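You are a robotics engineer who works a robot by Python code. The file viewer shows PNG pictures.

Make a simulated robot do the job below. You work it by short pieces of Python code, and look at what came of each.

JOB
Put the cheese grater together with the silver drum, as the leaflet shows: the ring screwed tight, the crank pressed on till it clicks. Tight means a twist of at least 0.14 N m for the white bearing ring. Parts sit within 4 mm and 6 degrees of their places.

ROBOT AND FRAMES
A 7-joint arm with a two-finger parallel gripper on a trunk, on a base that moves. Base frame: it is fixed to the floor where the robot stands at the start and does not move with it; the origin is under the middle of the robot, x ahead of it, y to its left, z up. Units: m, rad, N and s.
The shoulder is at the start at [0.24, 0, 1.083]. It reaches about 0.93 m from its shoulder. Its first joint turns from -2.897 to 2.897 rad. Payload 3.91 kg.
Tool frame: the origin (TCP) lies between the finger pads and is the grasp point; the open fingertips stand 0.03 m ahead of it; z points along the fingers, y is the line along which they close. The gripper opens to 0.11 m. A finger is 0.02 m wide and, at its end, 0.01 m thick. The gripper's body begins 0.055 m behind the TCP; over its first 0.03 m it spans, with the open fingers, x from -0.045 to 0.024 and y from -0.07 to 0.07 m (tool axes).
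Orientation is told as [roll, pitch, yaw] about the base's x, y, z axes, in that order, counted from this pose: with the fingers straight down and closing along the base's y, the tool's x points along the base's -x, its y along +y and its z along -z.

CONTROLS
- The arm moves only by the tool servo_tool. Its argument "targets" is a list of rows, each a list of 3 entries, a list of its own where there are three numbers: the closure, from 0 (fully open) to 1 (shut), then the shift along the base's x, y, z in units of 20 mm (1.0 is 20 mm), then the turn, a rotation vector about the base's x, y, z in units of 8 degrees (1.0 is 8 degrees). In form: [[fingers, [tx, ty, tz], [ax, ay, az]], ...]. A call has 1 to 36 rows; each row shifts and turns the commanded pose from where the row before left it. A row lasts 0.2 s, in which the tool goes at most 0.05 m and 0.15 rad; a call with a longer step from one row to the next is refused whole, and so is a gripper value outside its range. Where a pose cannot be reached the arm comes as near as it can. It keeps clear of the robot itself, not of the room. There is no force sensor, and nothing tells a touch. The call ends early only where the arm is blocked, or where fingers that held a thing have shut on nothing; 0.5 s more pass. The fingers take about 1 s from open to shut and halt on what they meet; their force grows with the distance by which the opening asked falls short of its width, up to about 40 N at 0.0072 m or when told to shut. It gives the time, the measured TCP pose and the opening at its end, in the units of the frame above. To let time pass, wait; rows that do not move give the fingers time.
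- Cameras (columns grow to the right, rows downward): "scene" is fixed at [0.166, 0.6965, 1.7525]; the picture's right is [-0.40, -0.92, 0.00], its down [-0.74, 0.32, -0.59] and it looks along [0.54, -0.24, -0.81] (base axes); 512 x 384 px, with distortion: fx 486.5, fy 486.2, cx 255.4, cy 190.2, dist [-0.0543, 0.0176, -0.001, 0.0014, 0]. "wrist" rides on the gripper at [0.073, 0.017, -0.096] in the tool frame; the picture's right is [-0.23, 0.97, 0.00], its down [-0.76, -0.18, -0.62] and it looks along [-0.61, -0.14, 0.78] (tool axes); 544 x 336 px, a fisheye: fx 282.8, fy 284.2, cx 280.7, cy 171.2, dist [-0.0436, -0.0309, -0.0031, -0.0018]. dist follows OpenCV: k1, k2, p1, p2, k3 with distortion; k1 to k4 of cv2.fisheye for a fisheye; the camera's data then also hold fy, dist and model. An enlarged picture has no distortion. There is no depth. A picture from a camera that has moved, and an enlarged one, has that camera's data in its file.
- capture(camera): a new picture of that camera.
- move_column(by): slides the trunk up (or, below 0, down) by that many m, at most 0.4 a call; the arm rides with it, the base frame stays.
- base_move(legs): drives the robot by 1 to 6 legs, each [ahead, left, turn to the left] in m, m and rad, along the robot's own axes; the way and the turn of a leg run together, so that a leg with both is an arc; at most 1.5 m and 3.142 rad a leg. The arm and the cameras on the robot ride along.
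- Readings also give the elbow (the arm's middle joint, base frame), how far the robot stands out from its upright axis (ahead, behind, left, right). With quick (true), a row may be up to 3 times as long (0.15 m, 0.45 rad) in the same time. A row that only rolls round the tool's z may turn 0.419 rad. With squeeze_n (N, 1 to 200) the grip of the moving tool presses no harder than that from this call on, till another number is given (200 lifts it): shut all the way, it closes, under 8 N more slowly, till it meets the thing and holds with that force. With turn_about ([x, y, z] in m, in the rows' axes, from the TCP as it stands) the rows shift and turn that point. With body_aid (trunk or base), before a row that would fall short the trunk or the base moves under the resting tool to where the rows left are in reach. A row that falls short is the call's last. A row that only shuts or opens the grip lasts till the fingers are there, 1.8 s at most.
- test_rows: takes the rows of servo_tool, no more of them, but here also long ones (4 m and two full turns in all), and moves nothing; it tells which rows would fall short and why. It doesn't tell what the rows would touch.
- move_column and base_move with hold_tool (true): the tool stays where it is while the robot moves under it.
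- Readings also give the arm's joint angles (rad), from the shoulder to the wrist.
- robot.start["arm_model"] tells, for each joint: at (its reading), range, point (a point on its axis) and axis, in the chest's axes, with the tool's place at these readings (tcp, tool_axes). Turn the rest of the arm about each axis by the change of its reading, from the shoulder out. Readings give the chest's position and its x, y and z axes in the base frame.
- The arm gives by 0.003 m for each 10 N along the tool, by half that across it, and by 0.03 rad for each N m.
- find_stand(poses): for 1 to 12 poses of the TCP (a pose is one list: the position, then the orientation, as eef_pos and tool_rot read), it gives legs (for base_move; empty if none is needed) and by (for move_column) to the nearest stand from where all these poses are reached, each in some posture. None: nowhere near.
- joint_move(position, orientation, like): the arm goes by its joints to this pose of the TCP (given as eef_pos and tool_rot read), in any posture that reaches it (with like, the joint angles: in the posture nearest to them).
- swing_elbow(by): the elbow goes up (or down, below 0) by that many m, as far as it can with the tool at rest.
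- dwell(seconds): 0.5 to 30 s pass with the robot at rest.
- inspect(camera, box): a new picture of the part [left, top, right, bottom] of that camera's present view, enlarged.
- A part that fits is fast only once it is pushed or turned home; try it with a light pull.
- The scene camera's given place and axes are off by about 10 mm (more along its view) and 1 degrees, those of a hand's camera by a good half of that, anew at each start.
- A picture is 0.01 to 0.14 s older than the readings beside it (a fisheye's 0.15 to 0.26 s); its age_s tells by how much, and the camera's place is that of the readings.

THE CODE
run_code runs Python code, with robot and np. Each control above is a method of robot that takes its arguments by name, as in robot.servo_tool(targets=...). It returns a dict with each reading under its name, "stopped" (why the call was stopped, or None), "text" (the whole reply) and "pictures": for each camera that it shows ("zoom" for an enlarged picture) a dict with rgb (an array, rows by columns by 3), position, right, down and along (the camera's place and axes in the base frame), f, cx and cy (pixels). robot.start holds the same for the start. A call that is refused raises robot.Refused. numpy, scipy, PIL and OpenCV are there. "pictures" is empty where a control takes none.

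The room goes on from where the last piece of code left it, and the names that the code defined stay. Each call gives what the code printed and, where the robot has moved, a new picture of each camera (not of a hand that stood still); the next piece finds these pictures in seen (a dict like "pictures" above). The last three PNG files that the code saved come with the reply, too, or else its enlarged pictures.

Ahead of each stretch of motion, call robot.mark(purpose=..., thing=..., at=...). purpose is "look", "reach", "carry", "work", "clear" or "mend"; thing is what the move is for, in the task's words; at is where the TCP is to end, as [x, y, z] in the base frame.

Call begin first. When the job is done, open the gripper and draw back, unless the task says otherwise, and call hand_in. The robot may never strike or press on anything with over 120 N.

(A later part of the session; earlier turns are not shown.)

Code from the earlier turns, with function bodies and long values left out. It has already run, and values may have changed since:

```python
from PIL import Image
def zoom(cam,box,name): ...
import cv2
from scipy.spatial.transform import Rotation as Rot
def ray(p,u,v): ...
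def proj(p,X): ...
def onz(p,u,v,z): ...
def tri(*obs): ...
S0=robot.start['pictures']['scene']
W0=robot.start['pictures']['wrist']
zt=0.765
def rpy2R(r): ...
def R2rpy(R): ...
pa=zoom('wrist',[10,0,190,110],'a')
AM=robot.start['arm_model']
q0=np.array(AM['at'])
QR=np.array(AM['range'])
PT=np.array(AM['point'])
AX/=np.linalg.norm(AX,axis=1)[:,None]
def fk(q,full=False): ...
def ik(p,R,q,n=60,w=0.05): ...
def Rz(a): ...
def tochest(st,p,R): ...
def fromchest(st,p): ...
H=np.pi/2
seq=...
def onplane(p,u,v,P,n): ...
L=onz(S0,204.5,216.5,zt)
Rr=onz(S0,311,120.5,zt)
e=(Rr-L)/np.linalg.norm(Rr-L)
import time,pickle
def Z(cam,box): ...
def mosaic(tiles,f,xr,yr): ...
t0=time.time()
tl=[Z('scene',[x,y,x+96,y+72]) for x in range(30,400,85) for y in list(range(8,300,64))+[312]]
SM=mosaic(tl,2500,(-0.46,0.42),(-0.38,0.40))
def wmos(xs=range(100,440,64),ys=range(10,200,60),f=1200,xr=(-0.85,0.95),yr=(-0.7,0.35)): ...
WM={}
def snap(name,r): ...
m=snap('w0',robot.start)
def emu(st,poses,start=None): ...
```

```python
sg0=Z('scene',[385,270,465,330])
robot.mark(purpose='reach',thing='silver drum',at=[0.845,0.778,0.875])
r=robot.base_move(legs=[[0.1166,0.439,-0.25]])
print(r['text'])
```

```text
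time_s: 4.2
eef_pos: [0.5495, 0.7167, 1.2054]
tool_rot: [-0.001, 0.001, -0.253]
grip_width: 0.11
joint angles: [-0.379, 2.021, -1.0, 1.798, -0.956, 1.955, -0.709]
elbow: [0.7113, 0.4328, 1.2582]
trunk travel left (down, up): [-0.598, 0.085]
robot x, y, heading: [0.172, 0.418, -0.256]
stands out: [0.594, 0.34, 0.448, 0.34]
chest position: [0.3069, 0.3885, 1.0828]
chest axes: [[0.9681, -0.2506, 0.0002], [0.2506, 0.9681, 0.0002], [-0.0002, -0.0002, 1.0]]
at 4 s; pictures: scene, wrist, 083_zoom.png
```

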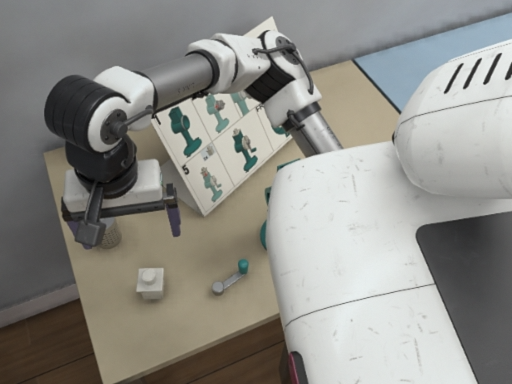

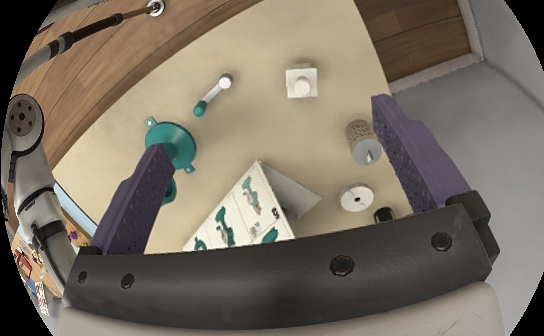

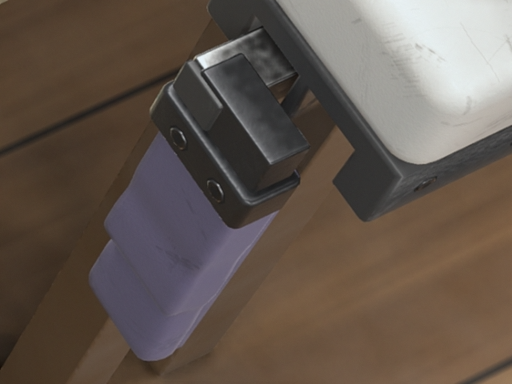

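```python
m=snap('w1',r)
sg1=Z('scene',[55,180,191,260])
sg1b=Z('scene',[145,195,205,240])
Image.fromarray(m['rgb']).resize((1440,840)).save('a.png')
Image.fromarray(sg1['rgb']).save('b.png')
Image.fromarray(sg1b['rgb']).save('c.png')
```

```text
at 4 s; pictures: a.png, b.png, c.png
```

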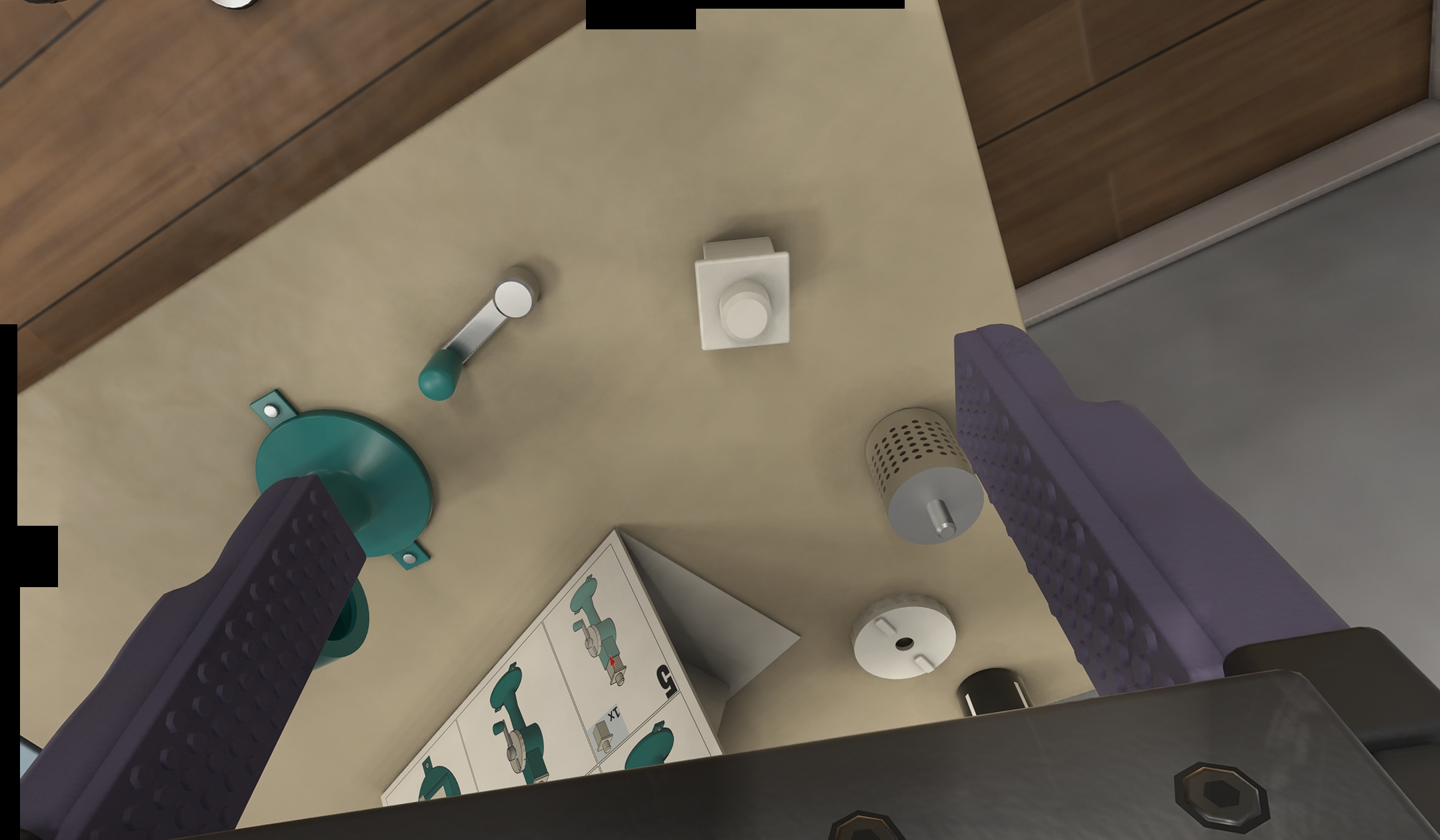

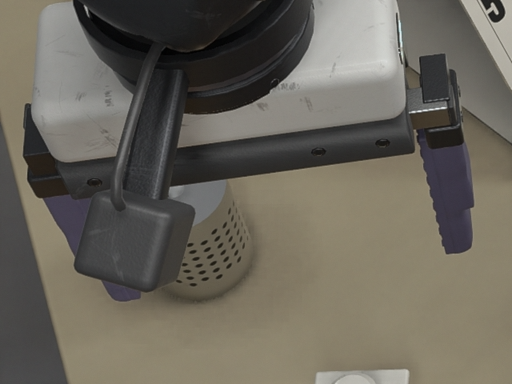

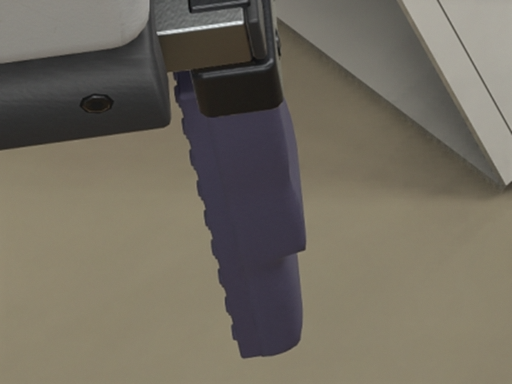

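```python
from PIL import ImageDraw
def crops(items,name,hw=20,s=6,cols=6):
    n=len(items);rows=(n+cols-1)//cols;sz=2*hw*s
    out=Image.new('RGB',(min(n,cols)*sz,rows*sz))
    for i,(lab,p,u,v) in enumerate(items):
        M=np.array([[s,0,sz/2-s*u],[0,s,sz/2-s*v]],float)
        c=cv2.warpAffine(p['rgb'],M,(sz,sz),flags=cv2.INTER_CUBIC).astype(float)
        lo,hi=np.percentile(c,0.5),np.percentile(c,99.5);c=np.clip((c-lo)/(hi-lo+1e-6)*235+10,0,255).astype(np.uint8)
        im=Image.fromarray(c);d=ImageDraw.Draw(im)
        for a,b in[(-14,-4),(4,14)]:
            d.line([sz/2+a,sz/2,sz/2+b,sz/2],fill='red');d.line([sz/2,sz/2+a,sz/2,sz/2+b],fill='red')
        d.text((3,3),lab,fill='yellow');d.rectangle([0,0,sz-1,sz-1],outline='black')
        out.paste(im,((i%cols)*sz,(i//cols)*sz))
    out.save(name+'.png')
V=dict(S=SM,**WM);V['sg1']=sg1;V['sg1b']=sg1b;V['sg0']=sg0
OB={}
def add(view,sc,**kw):
    for k,(u,v) in kw.items(): OB[(view,k)]=np.array([u,v],float)*sc
add('S',2,screw=(694.5,654),tabA=(687,669),tabB=(711,659),lf0=(446,533),lf1=(519,466),lback=(302,438),p1=(274,678),p2=(338,676),p3=(336,734),p4=(267,737),ring=(210,428),shaft=(168,534),hub=(477,723),lf2=(465,349),knob=(300,692))
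add('w0',1.5,screw=(773.5,528),tabA=(787,513),tabB=(755,517.5),lf0=(980,679),p4=(1294,531))
add('w1',1.5,screw=(271,411),tabA=(275,389),tabB=(249,405),lf0=(610,543),lf1=(544,620),lback=(801,637),p1=(789,341),p2=(703,350),p3=(695,262),p4=(788,252),ring=(904.5,644),shaft=(946.5,531),hub=(513,299),lf2=(601,766),knob=(744,315))
def show(keys,name,**kw): crops([(f'{i} {k[0]} {k[1]}',V[k[0]],*OB[k]) for i,k in enumerate(keys)],name,**kw);return keys
K1=show([k for k in OB if k[0]=='S'],'a');K2=show([k for k in OB if k[0]!='S'],'b')
```

```text
at 4 s; pictures: a.png, b.png
```

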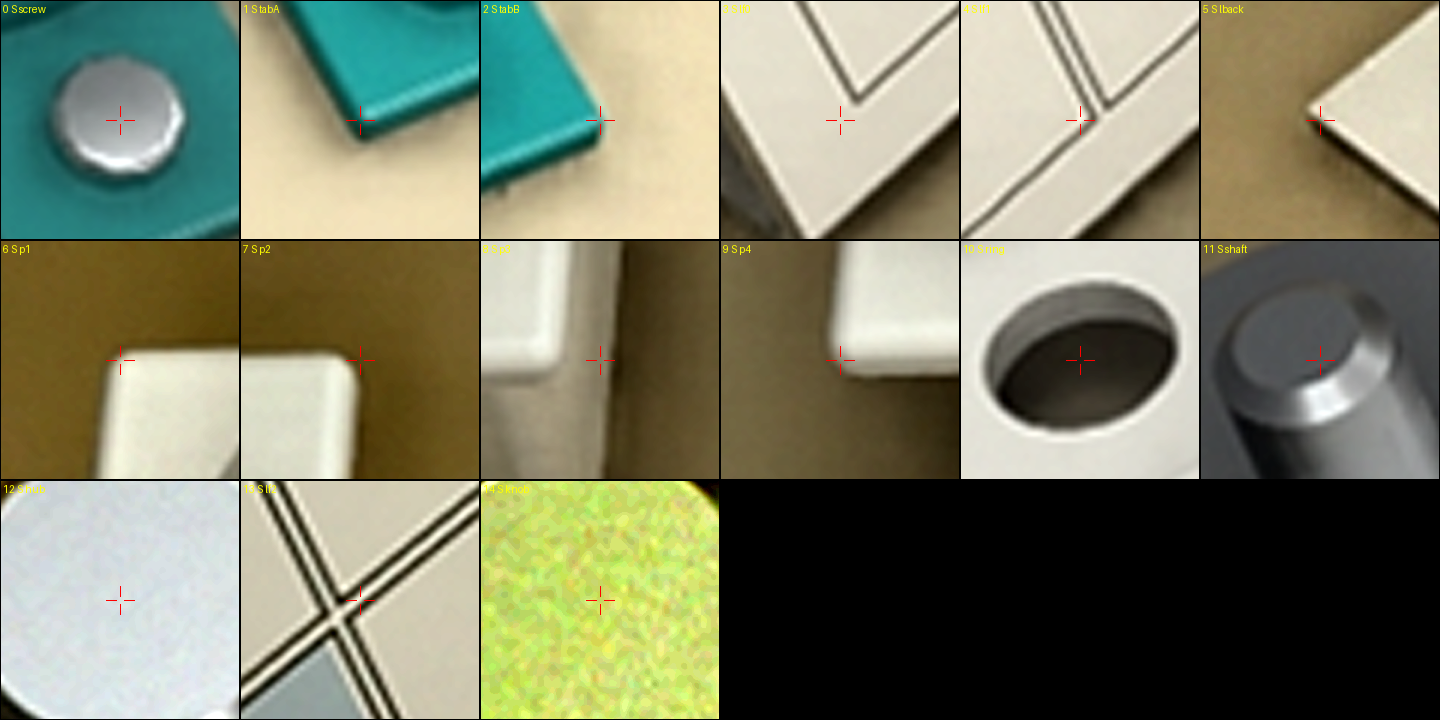

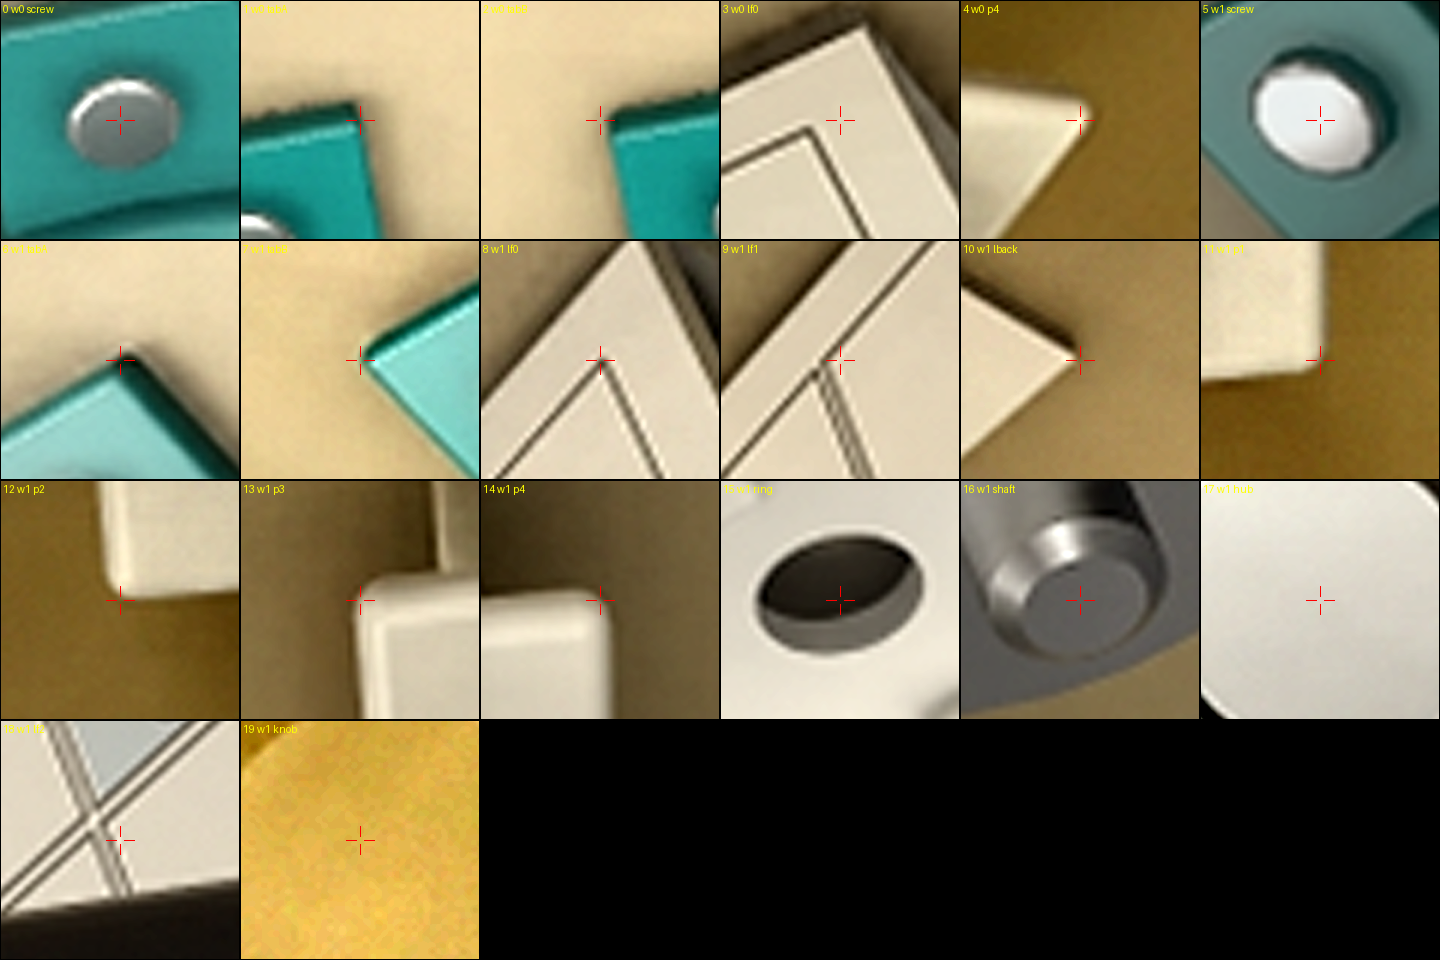

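```python
def fix(keys,d,hw=20,s=6,cols=6):
    sz=2*hw*s
    for i,xy in d.items():
        if xy is None: OB.pop(keys[i],None);continue
        OB[keys[i]]=OB[keys[i]]+(np.array(xy)-[(i%cols+.5)*sz,(i//cols+.5)*sz])/s
fix(K1,{0:(119,113),1:(362,121),2:(603,119),3:(857,103),4:(1102,114),5:(1306,109),6:(113,350),7:(356,353),8:(560,364),9:(836,362),10:(1081,356),11:(1298,337),13:(335,618)})
fix(K2,{0:(123,124),1:(358,120),2:(608,129),3:(808,128),4:(1093,108),5:(1314,118),6:(120,368),7:(364,360),8:(603,360),9:(820,367),10:(1079,359),11:(1321,369),12:(112,599),13:(370,606),14:(607,612),15:(839,594),16:(1084,609),18:(94,820)})
K=show([('S','hub'),('w1','hub'),('S','knob'),('w1','knob')],'a',hw=50,s=4,cols=4)
f1=Z('wrist',[130,130,190,190]);f2=Z('wrist',[355,85,415,145]);f3=Z('wrist',[322,245,362,285]);f4=Z('wrist',[421,222,461,262]);f5=Z('wrist',[108,261,148,301]);f6=Z('wrist',[62,257,102,297])
def sheet(ps,name,cols=3):
    w=max(p['rgb'].shape[1] for p in ps);h=max(p['rgb'].shape[0] for p in ps)
    out=Image.new('RGB',(w*min(cols,len(ps)),h*((len(ps)+cols-1)//cols)))
    for i,p in enumerate(ps): out.paste(Image.fromarray(p['rgb']),(i%cols*w,i//cols*h))
    out.save(name+'.png')
sheet([f1,f2,f3,f4,f5,f6],'b')
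sg1c=Z('scene',[125,195,189,243]);sg1d=Z('scene',[55,205,119,253])
sheet([sg1c,sg1d,sg0],'c')
for p in (f1,f2,sg1c,sg1d):
    print(proj(p,[WM['w1']['tcp']+WM['w1']['R']@np.array([x,y,0.03]) for y in(-.055,.055) for x in (.01,-.01)]).round(1).tolist())
```

```text
[[448.4, 104.2], [564.6, 317.5], [2009.0, -226.1], [2003.6, 38.8]]
[[-1297.1, 454.2], [-1181.1, 667.1], [260.6, 124.5], [255.2, 388.9]]
[[363.5, 348.2], [356.9, 251.3], [-284.3, 438.1], [-279.7, 338.2]]
[[916.8, 265.8], [910.3, 170.4], [278.9, 354.4], [283.5, 256.0]]
at 4 s; pictures: a.png, b.png, c.png
```

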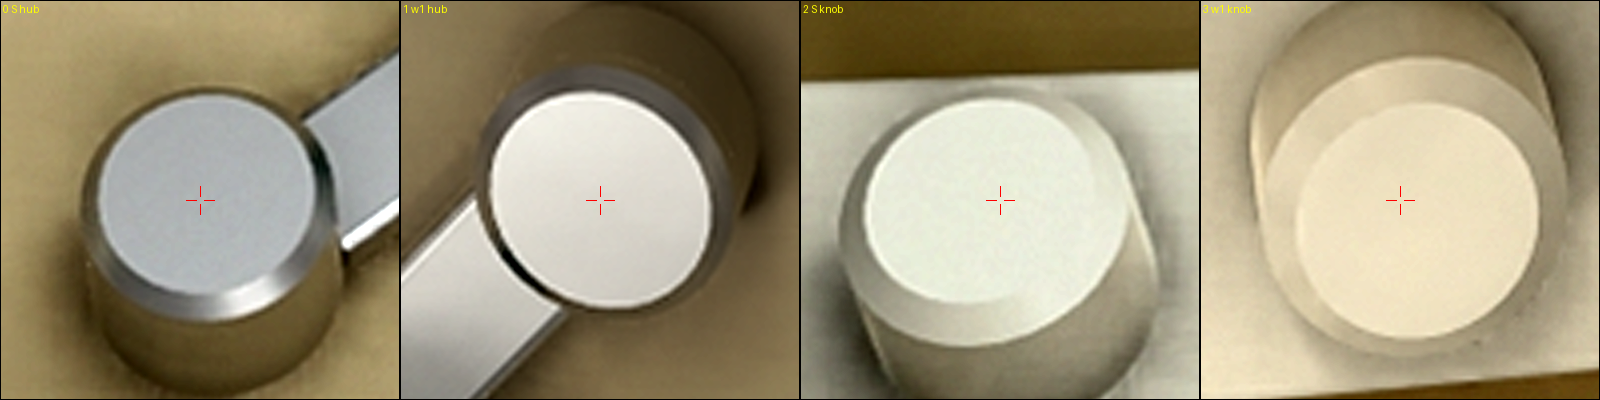

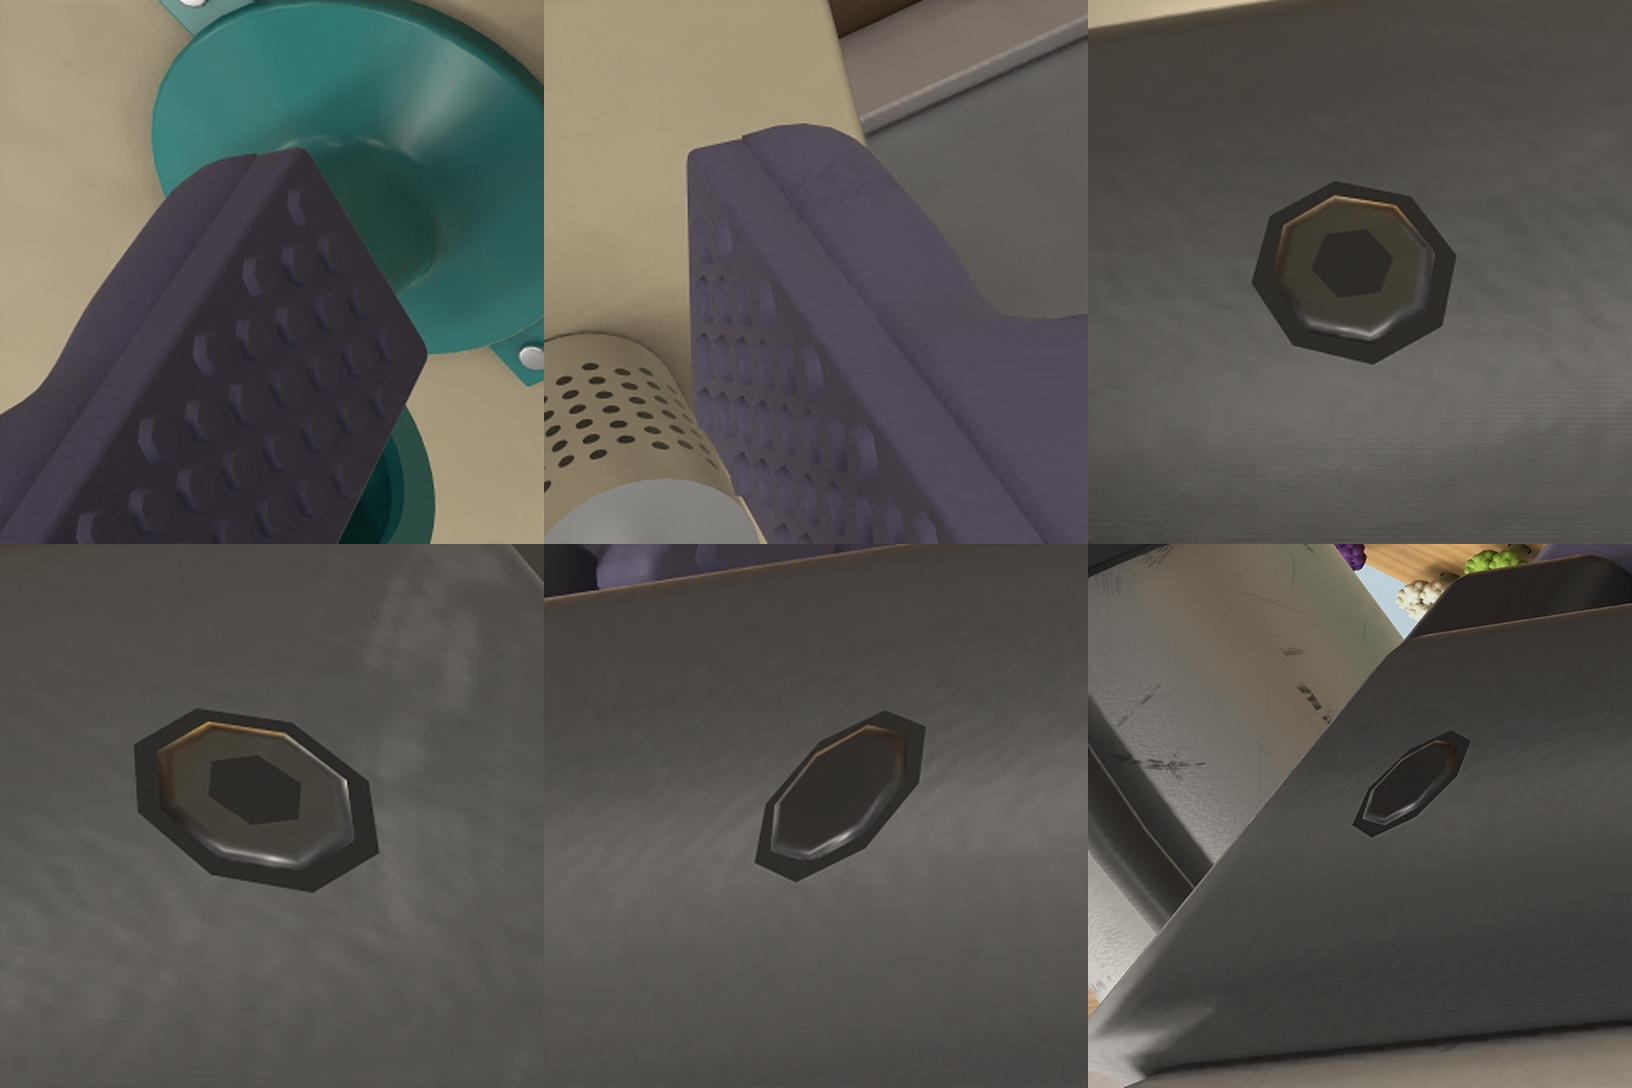

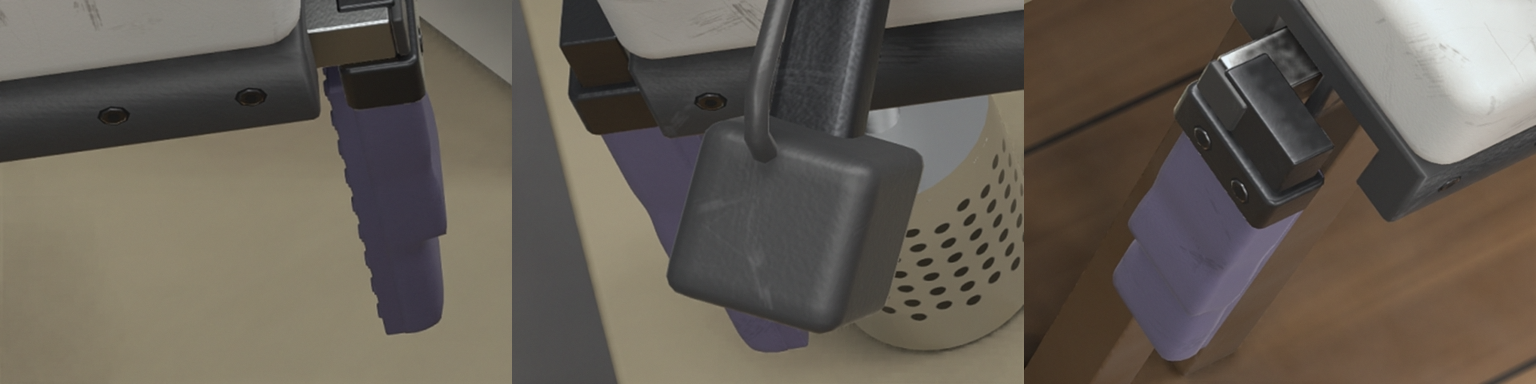

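```python
from scipy.optimize import least_squares
fix(K,{0:(207,195),1:(601,199),2:(980,201),3:(1418,220)},hw=50,s=4,cols=4)
def camR(p):
    M=np.stack([p['right'],p['down'],p['along']],1);U,_,Vt=np.linalg.svd(M);return U@Vt
for k,m in WM.items():
    print(k,m['R'].T@(m['position']-m['tcp']));print((m['R'].T@camR(m)).T)
MP=np.mean([m['R'].T@(m['position']-m['tcp']) for m in WM.values()],0)
MR=Rot.from_matrix([m['R'].T@camR(m) for m in WM.values()]).mean().as_matrix()
V.update(f1=f1,f2=f2,f3=f3,f4=f4,f5=f5,f6=f6,sg1c=sg1c,sg1d=sg1d)
POSE={k:(m['tcp'],m['R']) for k,m in WM.items()}
VP=dict(w0='w0',w1='w1',sg0='w0',**{k:'w1' for k in 'f1 f2 f3 f4 f5 f6 sg1c sg1d'.split()})
GO=[('f1','f+-',304,145),('f1','f--',430,353),('f2','f++',143,150),('f2','f-+',149,405),('f3','s+1',266,272),('f4','s+2',256,256),('f5','s-1',296,252),('f6','s-2',323,240),
    ('sg1c','f+-',385,335),('sg1c','s-1',113,116),('sg1c','s-2',250.5,97),('sg1d','s+2',198.5,101.5),('sg1d','f++',296,346),('sg0','s+2',423,184)]
def isS(p): return abs(p['position'][2]-1.7525)<1e-3 and abs(p['position'][0]-0.166)<1e-3
def rv(v): return Rot.from_rotvec(v).as_matrix()
SR=camR(S0);SP=np.array(S0['position'])
def pin(p,C,R,X):
    c=(np.atleast_2d(X)-C)@R;return np.stack([c[:,0]/c[:,2]*p['f']+p['cx'],c[:,1]/c[:,2]*p['f']+p['cy']],1)
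def BA(verbose=True,sp=0.0005,sr=0.0012):
    global CAL,PTS
    names=sorted({k[1] for k in OB if sum(j[1]==k[1] for j in OB)>1});pn=list(POSE)
    X0=[tri(*[(V[k[0]],*OB[k]) for k in OB if k[1]==n])[0] for n in names]
    g0=np.array([0.01,0.0555,0.03,0.024,-0.063,0.03,0.05])
    x0=np.r_[np.zeros(12),g0,np.zeros(6*len(pn)),np.ravel(X0)]
    def un(x):
        P={n:(POSE[n][0]+x[19+6*i:22+6*i],rv(x[22+6*i:25+6*i])@POSE[n][1]) for i,n in enumerate(pn)}
        return (SP+x[:3],rv(x[3:6])@SR),(MP+x[6:9],rv(x[9:12])@MR),x[12:19],P,dict(zip(names,x[19+6*len(pn):].reshape(-1,3)))
    def res(x,lab=None):
        S,M,g,P,X=un(x);o=[]
        def cam(v):
            if isS(V[v]): return S
            t,R=P[VP[v]];return t+R@M[0],R@M[1]
        for (v,n),uv in OB.items():
            if n in X:
                o.append((pin(V[v],*cam(v),X[n])[0]-uv)/(1.5 if n[0] in 'pt' else 0.7))
                if lab is not None: lab.append((v,n,o[-1].round(1)))
        for v,n,u,w in GO:
            sg=lambda c:1 if c=='+' else -1
            L=[sg(n[1])*g[0],sg(n[2])*g[1],g[2]] if n[0]=='f' else [g[3],sg(n[1])*g[4+int(n[2])],g[4]]
            t,R=P[VP[v]];o.append((pin(V[v],*cam(v),t+R@L)[0]-[u,w])/(1.5 if isS(V[v]) else 4))
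            if lab is not None: lab.append((v,n,o[-1].round(1)))
        o+=[x[:3]/0.012,x[3:6]/0.015,x[6:9]/0.006,x[9:12]/0.01,(g-g0)/[.0005,.0007,.0005,.002,.02,.02,.02],x[19:19+6*len(pn)]/np.tile([sp]*3+[sr]*3,len(pn))]
        return np.concatenate(o)
    s=least_squares(res,x0,x_scale=0.001,loss='soft_l1',f_scale=2);lab=[];res(s.x,lab)
    sd=np.sqrt(np.diag(np.linalg.inv(s.jac.T@s.jac)))
    S,M,g,P,PTS=un(s.x);CAL=dict(S=S,M=M,g=g,P=P)
    if verbose:
        print('cost',s.cost,'n',len(s.fun)-len(s.x));print([l for l in lab if np.abs(l[2]).max()>1.5])
        print('scene',s.x[:6],sd[:6]);print('wrist',s.x[6:12],sd[6:12]);print('g',g)
        for i,n in enumerate(pn): print(n,s.x[19+6*i:25+6*i])
        for i,n in enumerate(names): print(n,PTS[n],sd[19+6*len(pn)+3*i:][:3])
BA()
```

```text
w0 [ 0.0722  0.0168 -0.0961]
[[-0.2249  0.9744  0.0002]
 [-0.7631 -0.1761 -0.6218]
 [-0.6058 -0.14    0.7832]]
w1 [ 0.0713  0.0157 -0.0947]
[[-0.2253  0.9743 -0.0014]
 [-0.7608 -0.1768 -0.6244]
 [-0.6086 -0.1396  0.7811]]
cost 7.607733825110052 n 53
[]
scene [-0.0059  0.0172  0.0008 -0.0143 -0.0065 -0.0147] [0.0025 0.0013 0.0019 0.0018 0.0041 0.0017]
wrist [-0.0024  0.0076  0.0036 -0.0071  0.0011  0.002 ] [0.0006 0.0002 0.0008 0.0011 0.0041 0.0015]
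g [ 0.0096  0.0557  0.03    0.0233 -0.0641  0.0251  0.0458]
w0 [-0.0002  0.0002 -0.      0.0003  0.0004  0.0014]
w1 [ 0.0002 -0.0002  0.     -0.0002 -0.0003 -0.0003]
hub [0.5991 0.5889 0.821 ] [0.0017 0.0009 0.0018]
knob [0.654  0.7142 0.8766] [0.0018 0.0009 0.0026]
lback [0.9598 0.6303 0.8021] [0.0038 0.0014 0.0045]
lf0 [0.7914 0.542  0.8111] [0.0018 0.001  0.0022]
lf1 [0.8336 0.4513 0.8117] [0.0022 0.0013 0.0027]
lf2 [0.8925 0.4795 0.9256] [0.0021 0.0012 0.0025]
p1 [0.6864 0.7278 0.8559] [0.0034 0.001  0.006 ]
p2 [0.6684 0.6805 0.8529] [0.0026 0.0011 0.0045]
p3 [0.6226 0.6999 0.85  ] [0.0021 0.001  0.0038]
p4 [0.6415 0.7472 0.8506] [0.0015 0.001  0.002 ]
ring [0.9967 0.7076 0.8139] [0.005  0.0013 0.0055]
screw [0.5892 0.3939 0.807 ] [0.0018 0.0009 0.0016]
shaft [0.8247 0.7693 0.9016] [0.007  0.0011 0.0086]
tabA [0.58   0.4055 0.8034] [0.0018 0.001  0.0019]
tabB [0.5801 0.382  0.8032] [0.0019 0.0011 0.0019]
at 4 s; pictures: none, as the robot has not moved
```

```python
for k,m in WM.items(): print(k,m['position'],m['right'],m['down'],m['along'],m['tcp'],m['read']['tool_rot'])
c=robot.capture(camera='wrist');print(c['text']);print({a:b for a,b in c['pictures']['wrist'].items() if a!='rgb'})
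```

```text
w0 [0.2213 0.3953 1.3   ] [0.2269 0.974  0.    ] [ 0.7621 -0.1776  0.6226] [ 0.6063 -0.1412 -0.7826] [0.2936 0.3784 1.204 ] [0.0, -0.001, -0.002]
w1 [0.4845 0.7498 1.3002] [0.462  0.8869 0.0002] [ 0.6931 -0.3612  0.6238] [ 0.5534 -0.2881 -0.7816] [0.5495 0.7167 1.2054] [-0.001, 0.001, -0.253]
taken
{'position': array([0.4845, 0.7498, 1.3002]), 'right': array([0.462 , 0.8869, 0.0002]), 'down': array([ 0.6931, -0.3612,  0.6238]), 'along': array([ 0.5534, -0.2881, -0.7816]), 'f': 282.8, 'cx': 280.7, 'cy': 171.2, 'fy': 284.2, 'dist': array([-0.0436, -0.0309, -0.0031, -0.0018]), 'model': 'fisheye', 'age_s': 0.22}
at 4 s; pictures: none, as the robot has not moved
```

```python
from scipy.interpolate import CubicSpline,PchipInterpolator
from scipy.spatial.transform import RotationSpline,Slerp
MP=np.array([0.0726,0.0167,-0.0957])
def fuse(r,p):
    t1=np.array(r['eef_pos']);R1=rpy2R(r['tool_rot'])
    R2=camR(p)@MR.T;R=Rot.from_matrix([R1,R2]).mean().as_matrix();t2=p['position']-R@MP
    return (t1+t2)/2,R
POSE={k:fuse(m['read'],m) for k,m in WM.items()}
ST=dict(p=POSE['w1'][0].copy(),R=POSE['w1'][1].copy(),g=0.0,r=r)
U=np.radians(8)
def gw(w): return float(np.clip(1-w/0.11,0,1))
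def plan(wps,g=None,v=0.04,w=0.12,nmin=2):
    P=[ST['p']]+[np.array(a,float) for a,b in wps];Rs=[ST['R']]
    for a,b in wps: Rs.append(Rs[-1] if b is None else (np.array(b) if np.ndim(b)==2 else rpy2R(b)))
    RV=np.array([Rot.from_matrix(R@Rs[0].T).as_rotvec() for R in Rs])
    d=[max(np.linalg.norm(P[i+1]-P[i])/v,Rot.from_matrix(Rs[i+1]@Rs[i].T).magnitude()/w,1e-3) for i in range(len(wps))]
    s=np.r_[0,np.cumsum(d)];fp=PchipInterpolator(s,np.array(P));fr=PchipInterpolator(s,RV)
    n=max(nmin,int(np.ceil(s[-1]+1.5)))
    while True:
        vel=np.minimum(1,np.minimum(np.arange(n)+1,np.arange(n)[::-1]+1)/2.6);u=np.r_[0,np.cumsum(vel)]/vel.sum()*s[-1]
        pp=fp(u);RR=[rv(x)@Rs[0] for x in fr(u)]
        dp=np.diff(pp,axis=0);dr=np.array([Rot.from_matrix(RR[i+1]@RR[i].T).as_rotvec() for i in range(n)])
        if np.linalg.norm(dp,axis=1).max()<0.0495 and np.linalg.norm(dr,axis=1).max()<0.148: break
        n+=1
    g=ST['g'] if g is None else g
    gs=ST['g']+(g-ST['g'])*np.minimum(1,(np.arange(n)+1)/max(1,min(n-1,6)))
    return [[float(gs[i]),(dp[i]/0.02).tolist(),(dr[i]/U).tolist()] for i in range(n)]
def rep(r):
    print('t',r['time_s'],'stop',r['stopped'],'pos',r['eef_pos'],'rot',r['tool_rot'],'grip',r['grip_width'],'\n  q',r['joint angles'],'elbow',r['elbow'],'chest',r['chest position'])
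def run(rows,**kw):
    for i in range(0,len(rows),36):
        part=rows[i:i+36];r=robot.servo_tool(targets=part,**kw)
        for g,t,a in part: ST['p']=ST['p']+np.array(t)*0.02;ST['R']=rv(np.array(a)*U)@ST['R'];ST['g']=g
        ST['r']=r
        if r['stopped']: print(r['text']);break
    p=r['pictures'].get('wrist') or robot.capture(camera='wrist')['pictures']['wrist']
    ST['m']=fuse(r,p);rep(r)
    print('  cmd',ST['p'],R2rpy(ST['R']),'meas-cmd',ST['m'][0]-ST['p'],Rot.from_matrix(ST['m'][1]@ST['R'].T).as_rotvec())
    return r
rows=plan([([0.73,0.755,1.12],[0,0,-0.1])],g=gw(0.045))
print(len(rows),robot.test_rows(targets=rows)['text'])
r=run(rows);print(r['text'])
```

```text
7 every row is in reach
t 5.9 stop None pos [0.7315, 0.7545, 1.1202] rot [0.0, 0.001, -0.103] grip 0.0454 
  q [-0.304, 1.885, -1.255, 1.545, -1.248, 1.88, -1.344] elbow [0.7399, 0.4124, 1.2023] chest [0.3071, 0.3889, 1.0832]
  cmd [0.73  0.755 1.12 ] [ 0.   0.  -0.1] meas-cmd [ 0.0015 -0.0007 -0.0013] [-0.0007  0.0019 -0.0039]
time_s: 5.9
eef_pos: [0.7315, 0.7545, 1.1202]
tool_rot: [0.0, 0.001, -0.103]
grip_width: 0.0454
joint angles: [-0.304, 1.885, -1.255, 1.545, -1.248, 1.88, -1.344]
elbow: [0.7399, 0.4124, 1.2023]
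joints allow a turn about the tool's z of: [4.363, -1.571]
trunk travel left (down, up): [-0.598, 0.085]
robot x, y, heading: [0.1721, 0.4181, -0.256]
stands out: [0.621, 0.34, 0.52, 0.34]
chest position: [0.3071, 0.3889, 1.0832]
chest axes: [[0.9681, -0.2506, 0.0], [0.2506, 0.9681, 0.0], [0.0, 0.0, 1.0]]
at 6 s; pictures: scene, wrist
```

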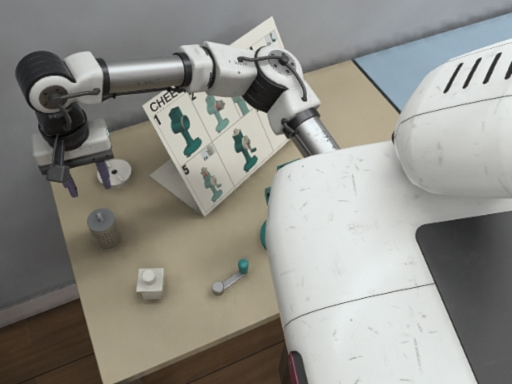

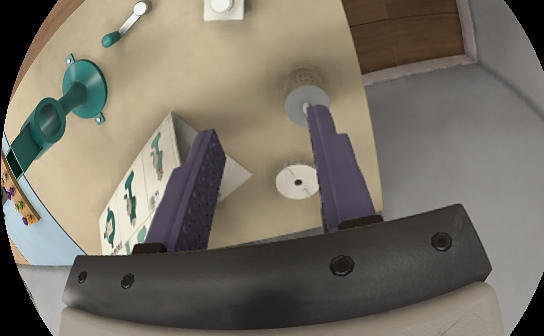

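```python
def cal(v):
    p=V[v] if isinstance(v,str) else v
    if isS(p): C,R=CAL['S']
    else:
        n=VP[v] if isinstance(v,str) else p['pose']
        t,Rt=CAL['P'].get(n,POSE[n]);C,R=t+Rt@CAL['M'][0],Rt@CAL['M'][1]
    q=dict(p);q.update(position=C,right=R[:,0],down=R[:,1],along=R[:,2]);return q
def newpose(n):
    POSE[n]=ST['m'];ST['pose']=n;READ[n]=(dict((k,v) for k,v in ST['r'].items() if k!='pictures'),ST['p'].copy(),ST['R'].copy())
READ={}
def look(name,X,hw=30,cam='wrist'):
    if cam=='wrist':
        p=dict(W0);p['pose']=ST['pose'];u,v=proj(cal(p),X)[0];W,Hh=544,336;hv=hw
    else: u,v=proj(cal(S0),X)[0];W,Hh=512,384;hv=hw*0.75
    u=np.clip(u,hw,W-hw);v=np.clip(v,hv,Hh-hv)
    z=Z(cam,[u-hw,v-hv,u+hw,v+hv]);z['pose']=ST['pose'];V[name]=z;VP[name]=ST['pose'];return z
def lookpts(names,hw=30):
    ks=[]
    for n in names:
        v=ST['pose']+'_'+n;look(v,PTS[n],hw);OB[(v,n)]=proj(cal(v),PTS[n])[0];ks.append((v,n))
    return ks
newpose('w2')
K=show(lookpts(['screw','hub','knob','lf0','lf1','lf2','lback','ring']),'a',hw=90,s=2,cols=4)
a=look('w2_drum',[0.825,0.769,0.85],40);b=look('w2_body',[0.66,0.41,0.99],36);c=look('w2_ring',PTS['ring'],32)
sheet([a,b,c],'b')
def curst():
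    r=ST['r'];h=np.arctan2(r['chest axes'][0][1],r['chest axes'][0][0]);c=r['chest position']
    return (c[0]-0.14*np.cos(h),c[1]-0.14*np.sin(h),h,c[2])
def sim(rows,q=None,st=None,p=None,R=None,pr=2):
    q=np.array(ST['r']['joint angles'] if q is None else q);st=st or curst();p=ST['p'] if p is None else p;R=ST['R'] if R is None else R
    for i,(g,t,a) in enumerate(rows):
        for k in range(2):
            p=p+np.array(t)*0.01;R=rv(np.array(a)*U/2)@R;q,e1,e2=ik(*tochest(st,p,R),q,8,0)
        if pr and (i%pr==0 or i==len(rows)-1): print(i,p.round(3),q.round(2),'elb',fromchest(st,fk(q,True)[2][3]).round(3),round(e1,3),round(e2,3))
    return q
sim(rows,q0,None,*POSE['w1'],pr=9)
sim(plan([([0.825,0.769,0.905],None)]));
```

```text
0 [0.563 0.719 1.199] [-0.37  2.   -1.01  1.79 -0.98  1.96 -0.75] elb [0.718 0.43  1.25 ] 0.0 0.0
6 [0.73  0.755 1.12 ] [-0.33  1.81 -1.18  1.55 -1.32  1.95 -1.32] elb [0.747 0.423 1.182] 0.0 0.0
0 [0.736 0.756 1.107] [-0.3   1.87 -1.27  1.56 -1.27  1.86 -1.35] elb [0.743 0.413 1.198] 0.0 0.0
2 [0.762 0.76  1.047] [-0.28  1.78 -1.35  1.57 -1.35  1.79 -1.4 ] elb [0.753 0.408 1.166] 0.0 0.0
4 [0.793 0.764 0.978] [-0.28  1.69 -1.44  1.54 -1.45  1.7  -1.46] elb [0.76  0.408 1.131] 0.0 0.0
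6 [0.819 0.768 0.918] [-0.29  1.61 -1.52  1.47 -1.53  1.63 -1.53] elb [0.762 0.412 1.101] 0.0 0.0
7 [0.825 0.769 0.905] [-0.29  1.6  -1.53  1.45 -1.55  1.61 -1.55] elb [0.762 0.413 1.094] 0.0 0.0
at 6 s; pictures: a.png, b.png
```

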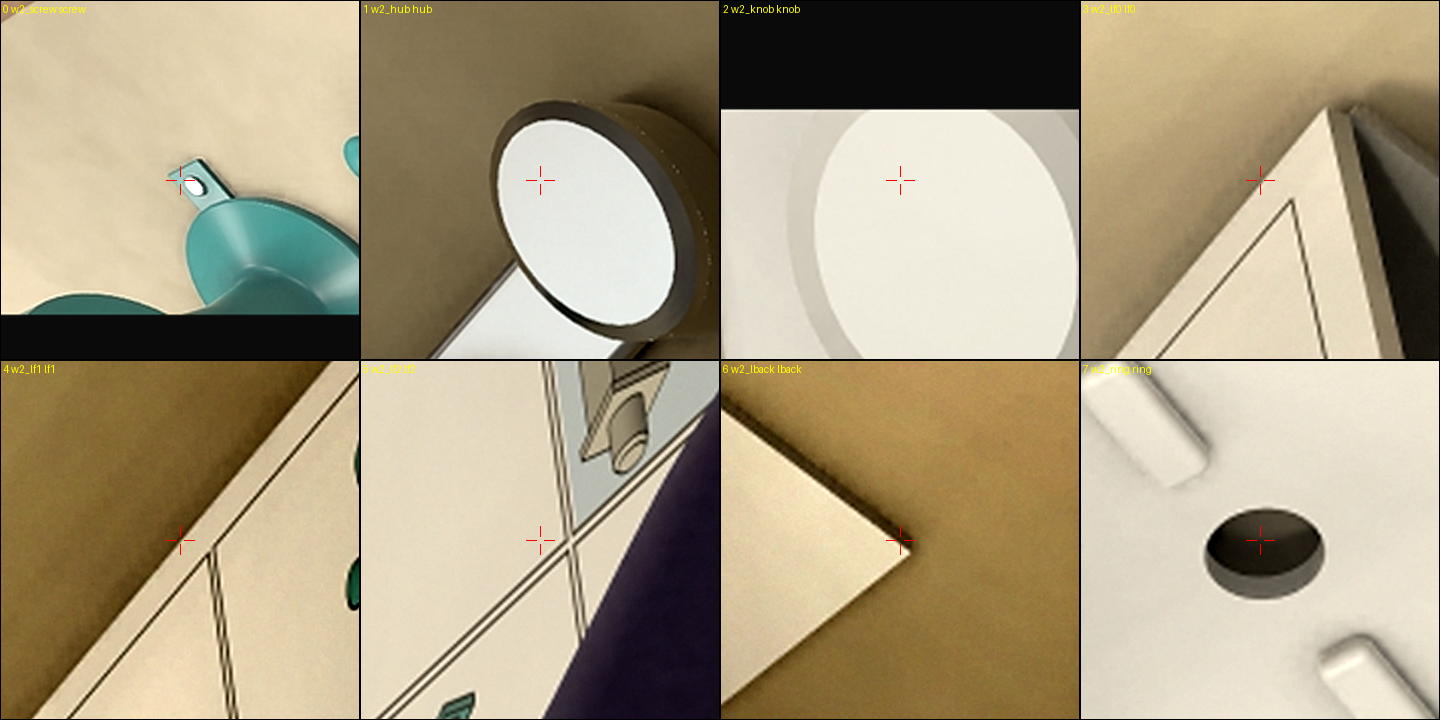

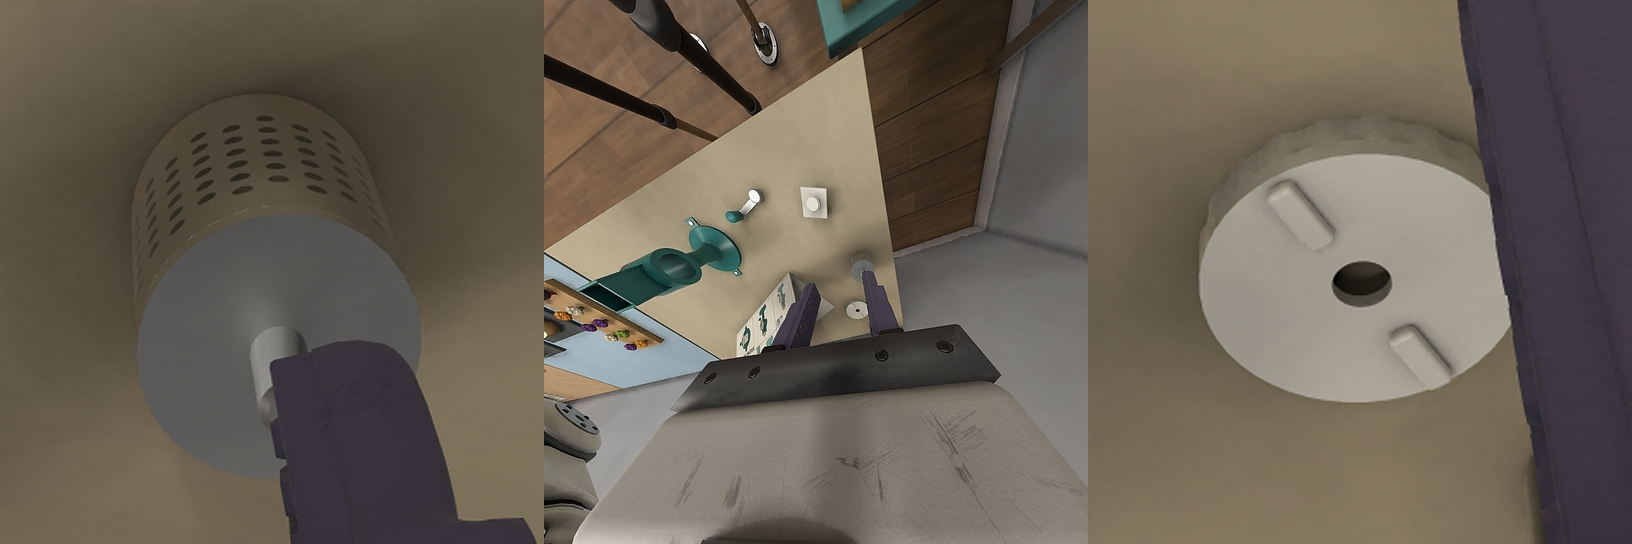

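```python
fix(K,{0:(193.5,186.5),1:(586.5,222),2:None,3:(1292,200),4:(212,552),5:(571,539),6:(911,553),7:(1264.5,554)},hw=90,s=2,cols=4)
def gpt(n):
    g=CAL['g'];sg=lambda c:1 if c=='+' else -1
    return np.array([g[3],sg(n[1])*g[4+int(n[2])],g[4]])
def lookgrip():
    n=ST['pose'];t,R=CAL['P'].get(n,POSE[n]);v=n+'_sg'
    look(v,t+R@np.array([0.023,0,-0.064]),40,'scene')
    it=[(s,V[v],*proj(cal(v),t+R@gpt(s))[0]) for s in('s-2','s-1','s+1','s+2')]
    crops(it,'c',hw=30,s=5,cols=4);return v,it
def addgrip(vi,d):
    v,it=vi
    for i,xy in d.items(): GO.append((v,it[i][0],it[i][2]+(xy[0]-300*i-150)/5,it[i][3]+(xy[1]-150)/5))
G=lookgrip()
BA(sp=0.001,sr=0.003)
```

```text
cost 10.43304811356261 n 67
[]
scene [-0.0039  0.0164  0.0024 -0.0126 -0.0039 -0.0163] [0.0028 0.0019 0.0026 0.0023 0.0043 0.0022]
wrist [-0.0035  0.0074  0.0032 -0.0069  0.0052  0.0035] [0.0007 0.0002 0.0008 0.0011 0.0046 0.0015]
g [ 0.0097  0.0559  0.03    0.023  -0.0645  0.0252  0.046 ]
w0 [-0.0004 -0.0003  0.0001  0.0004 -0.0007  0.0008]
w1 [ 0.0017  0.     -0.0011  0.001  -0.001  -0.0008]
w2 [-0.0009  0.0001  0.0009 -0.0005  0.0024  0.0011]
hub [0.6006 0.5884 0.8165] [0.0019 0.001  0.0015]
knob [0.6559 0.7141 0.8731] [0.002  0.001  0.0026]
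lback [0.9614 0.6297 0.7989] [0.0029 0.0015 0.0033]
lf0 [0.7931 0.5411 0.8072] [0.0021 0.0012 0.002 ]
lf1 [0.8356 0.4499 0.8072] [0.0022 0.0014 0.0023]
lf2 [0.8951 0.4779 0.9212] [0.0019 0.0013 0.0022]
p1 [0.6885 0.7278 0.852 ] [0.0035 0.0011 0.006 ]
p2 [0.6703 0.6803 0.8492] [0.0027 0.0012 0.0045]
p3 [0.6243 0.6999 0.8464] [0.0023 0.0011 0.0039]
p4 [0.6429 0.7474 0.848 ] [0.0018 0.0011 0.0021]
ring [0.998  0.707  0.8114] [0.0038 0.0014 0.0044]
screw [0.5899 0.3929 0.8034] [0.002  0.0012 0.0018]
shaft [0.8258 0.769  0.9001] [0.0065 0.0012 0.008 ]
tabA [0.5806 0.4045 0.7997] [0.0021 0.0013 0.0021]
tabB [0.5807 0.3808 0.7994] [0.0021 0.0014 0.0021]
at 6 s; pictures: c.png
```

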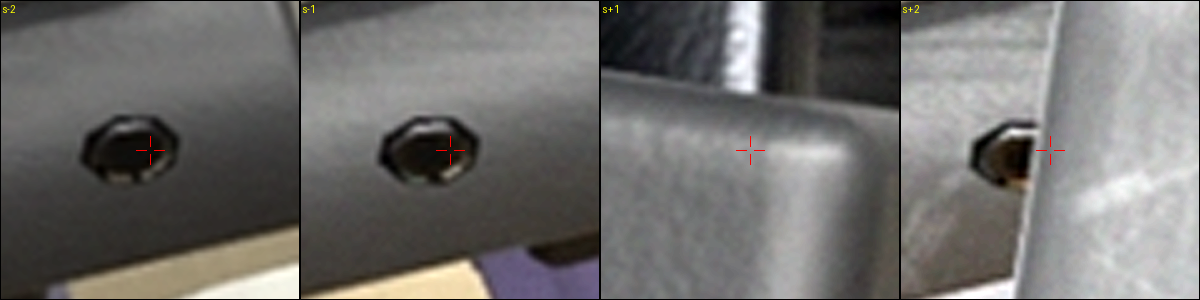

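```python
addgrip(G,{0:(130,150),1:(429,151)})
BA(False,sp=0.001,sr=0.002)
from scipy.ndimage import map_coordinates,gaussian_filter
def basis(ax):
    ax=np.array(ax,float);ax/=np.linalg.norm(ax);a=np.array([1.,0,0]) if abs(ax[0])<0.9 else np.array([0,1.,0]);a=a-ax*(a@ax);a/=np.linalg.norm(a);return a,np.cross(ax,a),ax
def circ(c,ax,r,a0=0,a1=360,n=48):
    a,b,_=basis(ax);t=np.radians(np.linspace(a0,a1,n));return np.array(c)+r*(np.outer(np.cos(t),a)+np.outer(np.sin(t),b))
def facing(C,c,ax,r):
    a,b,_=basis(ax);d=C-np.array(c);return np.degrees(np.arctan2(d@b,d@a)),np.degrees(np.arccos(min(1,r/np.hypot(d@a,d@b))))
def near(C,c,ax,r,n=30):
    m,h=facing(C,c,ax,r);return circ(c,ax,r,m-h,m+h,n)
def far(C,c,ax,r,n=30):
    m,h=facing(C,c,ax,r);return circ(c,ax,r,m+h,m-h+360,n)
def line(a,b,n=16): return np.linspace(np.array(a,float),np.array(b,float),n+2)[1:-1]
def sil(C,c0,c1,r,n=16):
    ax=np.array(c1)-np.array(c0);m,h=facing(C,c0,ax,r);e=circ(c0,ax,r,m-h,m+h,2);return [line(x,x+ax,n) for x in e]
def edgefit(model,x0,views,its=(8,5,3),thr=1.2,prior=None,name=None,pad=25):
    x=np.array(x0,float);cams={v:cal(v) for v in views};ims={v:gaussian_filter(V[v]['rgb'].astype(np.float32),(0.8,0.8,0)) for v in views}
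    def pj(x,v): return [proj(cams[v],c) for c in model(x,v,cams[v]['position'])]
    T={}
    for k in its:
        for v in views:
            cs=pj(x,v);P=np.vstack(cs);t=np.vstack([np.gradient(c,axis=0) for c in cs]);N=np.c_[-t[:,1],t[:,0]]/np.linalg.norm(t,axis=1)[:,None]
            s=np.arange(-k-1,k+1.01,0.25);Q=P[:,None]+s[None,:,None]*N[:,None]
            I=np.stack([map_coordinates(ims[v][...,c],[Q[...,1],Q[...,0]],order=1,cval=np.nan) for c in range(3)],-1)
            g=np.linalg.norm(I[:,4:]-I[:,:-4],axis=-1);ok=~np.isnan(g).any(1);g=np.nan_to_num(g);j=g.argmax(1);ok&=(g.max(1)>thr)&(j>0)&(j<g.shape[1]-1)
            T[v]=(P+s[2:-2][j][:,None]*N,N,ok)
        def res(x):
            o=[((np.vstack(pj(x,v))-T[v][0])*T[v][1]).sum(1)[T[v][2]] for v in views]
            if prior is not None: o.append((x-np.array(x0))/np.array(prior))
            return np.concatenate(o)
        s_=least_squares(res,x,loss='cauchy',f_scale=max(0.7,k/4),x_scale=0.001);x=s_.x
    if its: print('fit',x,'medres',np.median(np.abs(s_.fun)).round(2),'n',len(s_.fun))
    if name:
        out=[]
        for v in views:
            cs=pj(x,v);P=np.vstack(cs);h,w=V[v]['rgb'].shape[:2];lo=np.maximum(P.min(0)-pad,0);hi=np.minimum(P.max(0)+pad,[w,h]);sc=540/(hi-lo).max()
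            im=cv2.warpAffine(V[v]['rgb'],np.array([[sc,0,-lo[0]*sc],[0,sc,-lo[1]*sc]]),(540,540),flags=cv2.INTER_CUBIC)
            for q in (P-lo)*sc:
                if np.abs(q).max()<5000: cv2.circle(im,(int(q[0]*16),int(q[1]*16)),16,(255,0,0),-1,cv2.LINE_AA,4)
            out.append(dict(rgb=im))
        sheet(out,name)
    return x
EZ=np.array([0,0,1.])
def mdrum(x,v,C):
    c=np.array([x[0],x[1],0]);o=[circ(c+x[2]*EZ,EZ,x[3])]+sil(C,c+(x[2]-0.055)*EZ,c+x[2]*EZ,x[3])+[near(C,c+x[4]*EZ,EZ,x[8])]
    if v!='w2_drum': o+=[circ(c+x[5]*EZ,EZ,x[6],n=16)]+sil(C,c+(x[2]+0.003)*EZ,c+(x[5]-0.003)*EZ,x[7],8)
    return o
xd=edgefit(mdrum,[0.826,0.769,0.870,0.029,0.797,0.899,0.0044,0.006,0.029],['S','w1','w2_drum'],its=(12,6,3,2),name='a')
def mring(x,v,C):
    c=np.array([x[0],x[1],0]);return [circ(c+x[2]*EZ,EZ,x[3]),circ(c+x[2]*EZ,EZ,x[4],n=20),near(C,c+x[5]*EZ,EZ,x[3]+0.001)]
xr=edgefit(mring,[*PTS['ring'],0.041,0.0078,0.797],['S','w1','w2_ring'],its=(6,3,2),name='b')
def hframe(x):
    a=np.array([-np.sin(x[3]),np.cos(x[3]),0]);return np.array(x[:3]),np.array([a[1],-a[0],0]),a
def mbody(x,v,C):
    c,e,a=hframe(x);R,Lb,Lf,ri,zt_,hx,hy,rt,Lt,rb,zb=x[4:15];o=[]
    cb=np.array([c[0],c[1],zb])
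    if v=='S':
        o+=[circ(c+a*Lb,a,R),circ(c+a*Lb,a,ri),near(C,cb,EZ,rb)]+sil(C,c-a*Lf,c+a*Lb,R)+[near(C,c-a*Lf,a,R),near(C,c-a*Lt,a,rt)]
        k=[np.array([c[0],c[1],zt_])+e*hx*i+a*hy*j for i,j in[(1,1),(1,-1),(-1,-1),(-1,1)]]
        o+=[line(k[i],k[(i+1)%4]) for i in range(4)]+[line(k[i],k[i]-0.05*EZ) for i in(0,2,3)]
    if v=='w0': o+=[near(C,c+a*Lb,a,R),near(C,c-a*Lf,a,R),near(C,c-a*Lt,a,rt),near(C,cb,EZ,rb)]+sil(C,c-a*Lf,c+a*Lb,R)
    if v=='w1': o+=[circ(c+a*Lb,a,R,-60,60,20),circ(c+a*Lb,a,ri,-40,40,14),near(C,cb,EZ,rb)]
    return o
Sc=cal('S');print(onz(Sc,657*2,591*2,0.802),onz(cal('w1'),409*1.5,558*1.5,PTS['screw'][2]),PTS['screw'])
cb=(onz(cal('w1'),409*1.5,558*1.5,PTS['screw'][2])+PTS['screw'])/2
print(onplane(Sc,675*2,427*2,cb,[1,0,0]),onplane(Sc,619*2,511*2,cb,[1,0,0]))
```

```text
fit [0.8258 0.7691 0.8723 0.0302 0.7937 0.8995 0.0042 0.0059 0.0301] medres 0.44 n 352
fit [0.998  0.707  0.8111 0.0421 0.0077 0.7978] medres 0.25 n 267
[0.6598 0.3933 0.802 ] [0.7343 0.3933 0.8033] [0.5898 0.3928 0.8033]
[0.662  0.3932 1.0312] [0.662  0.436  0.9476]
at 6 s; pictures: a.png, b.png
```

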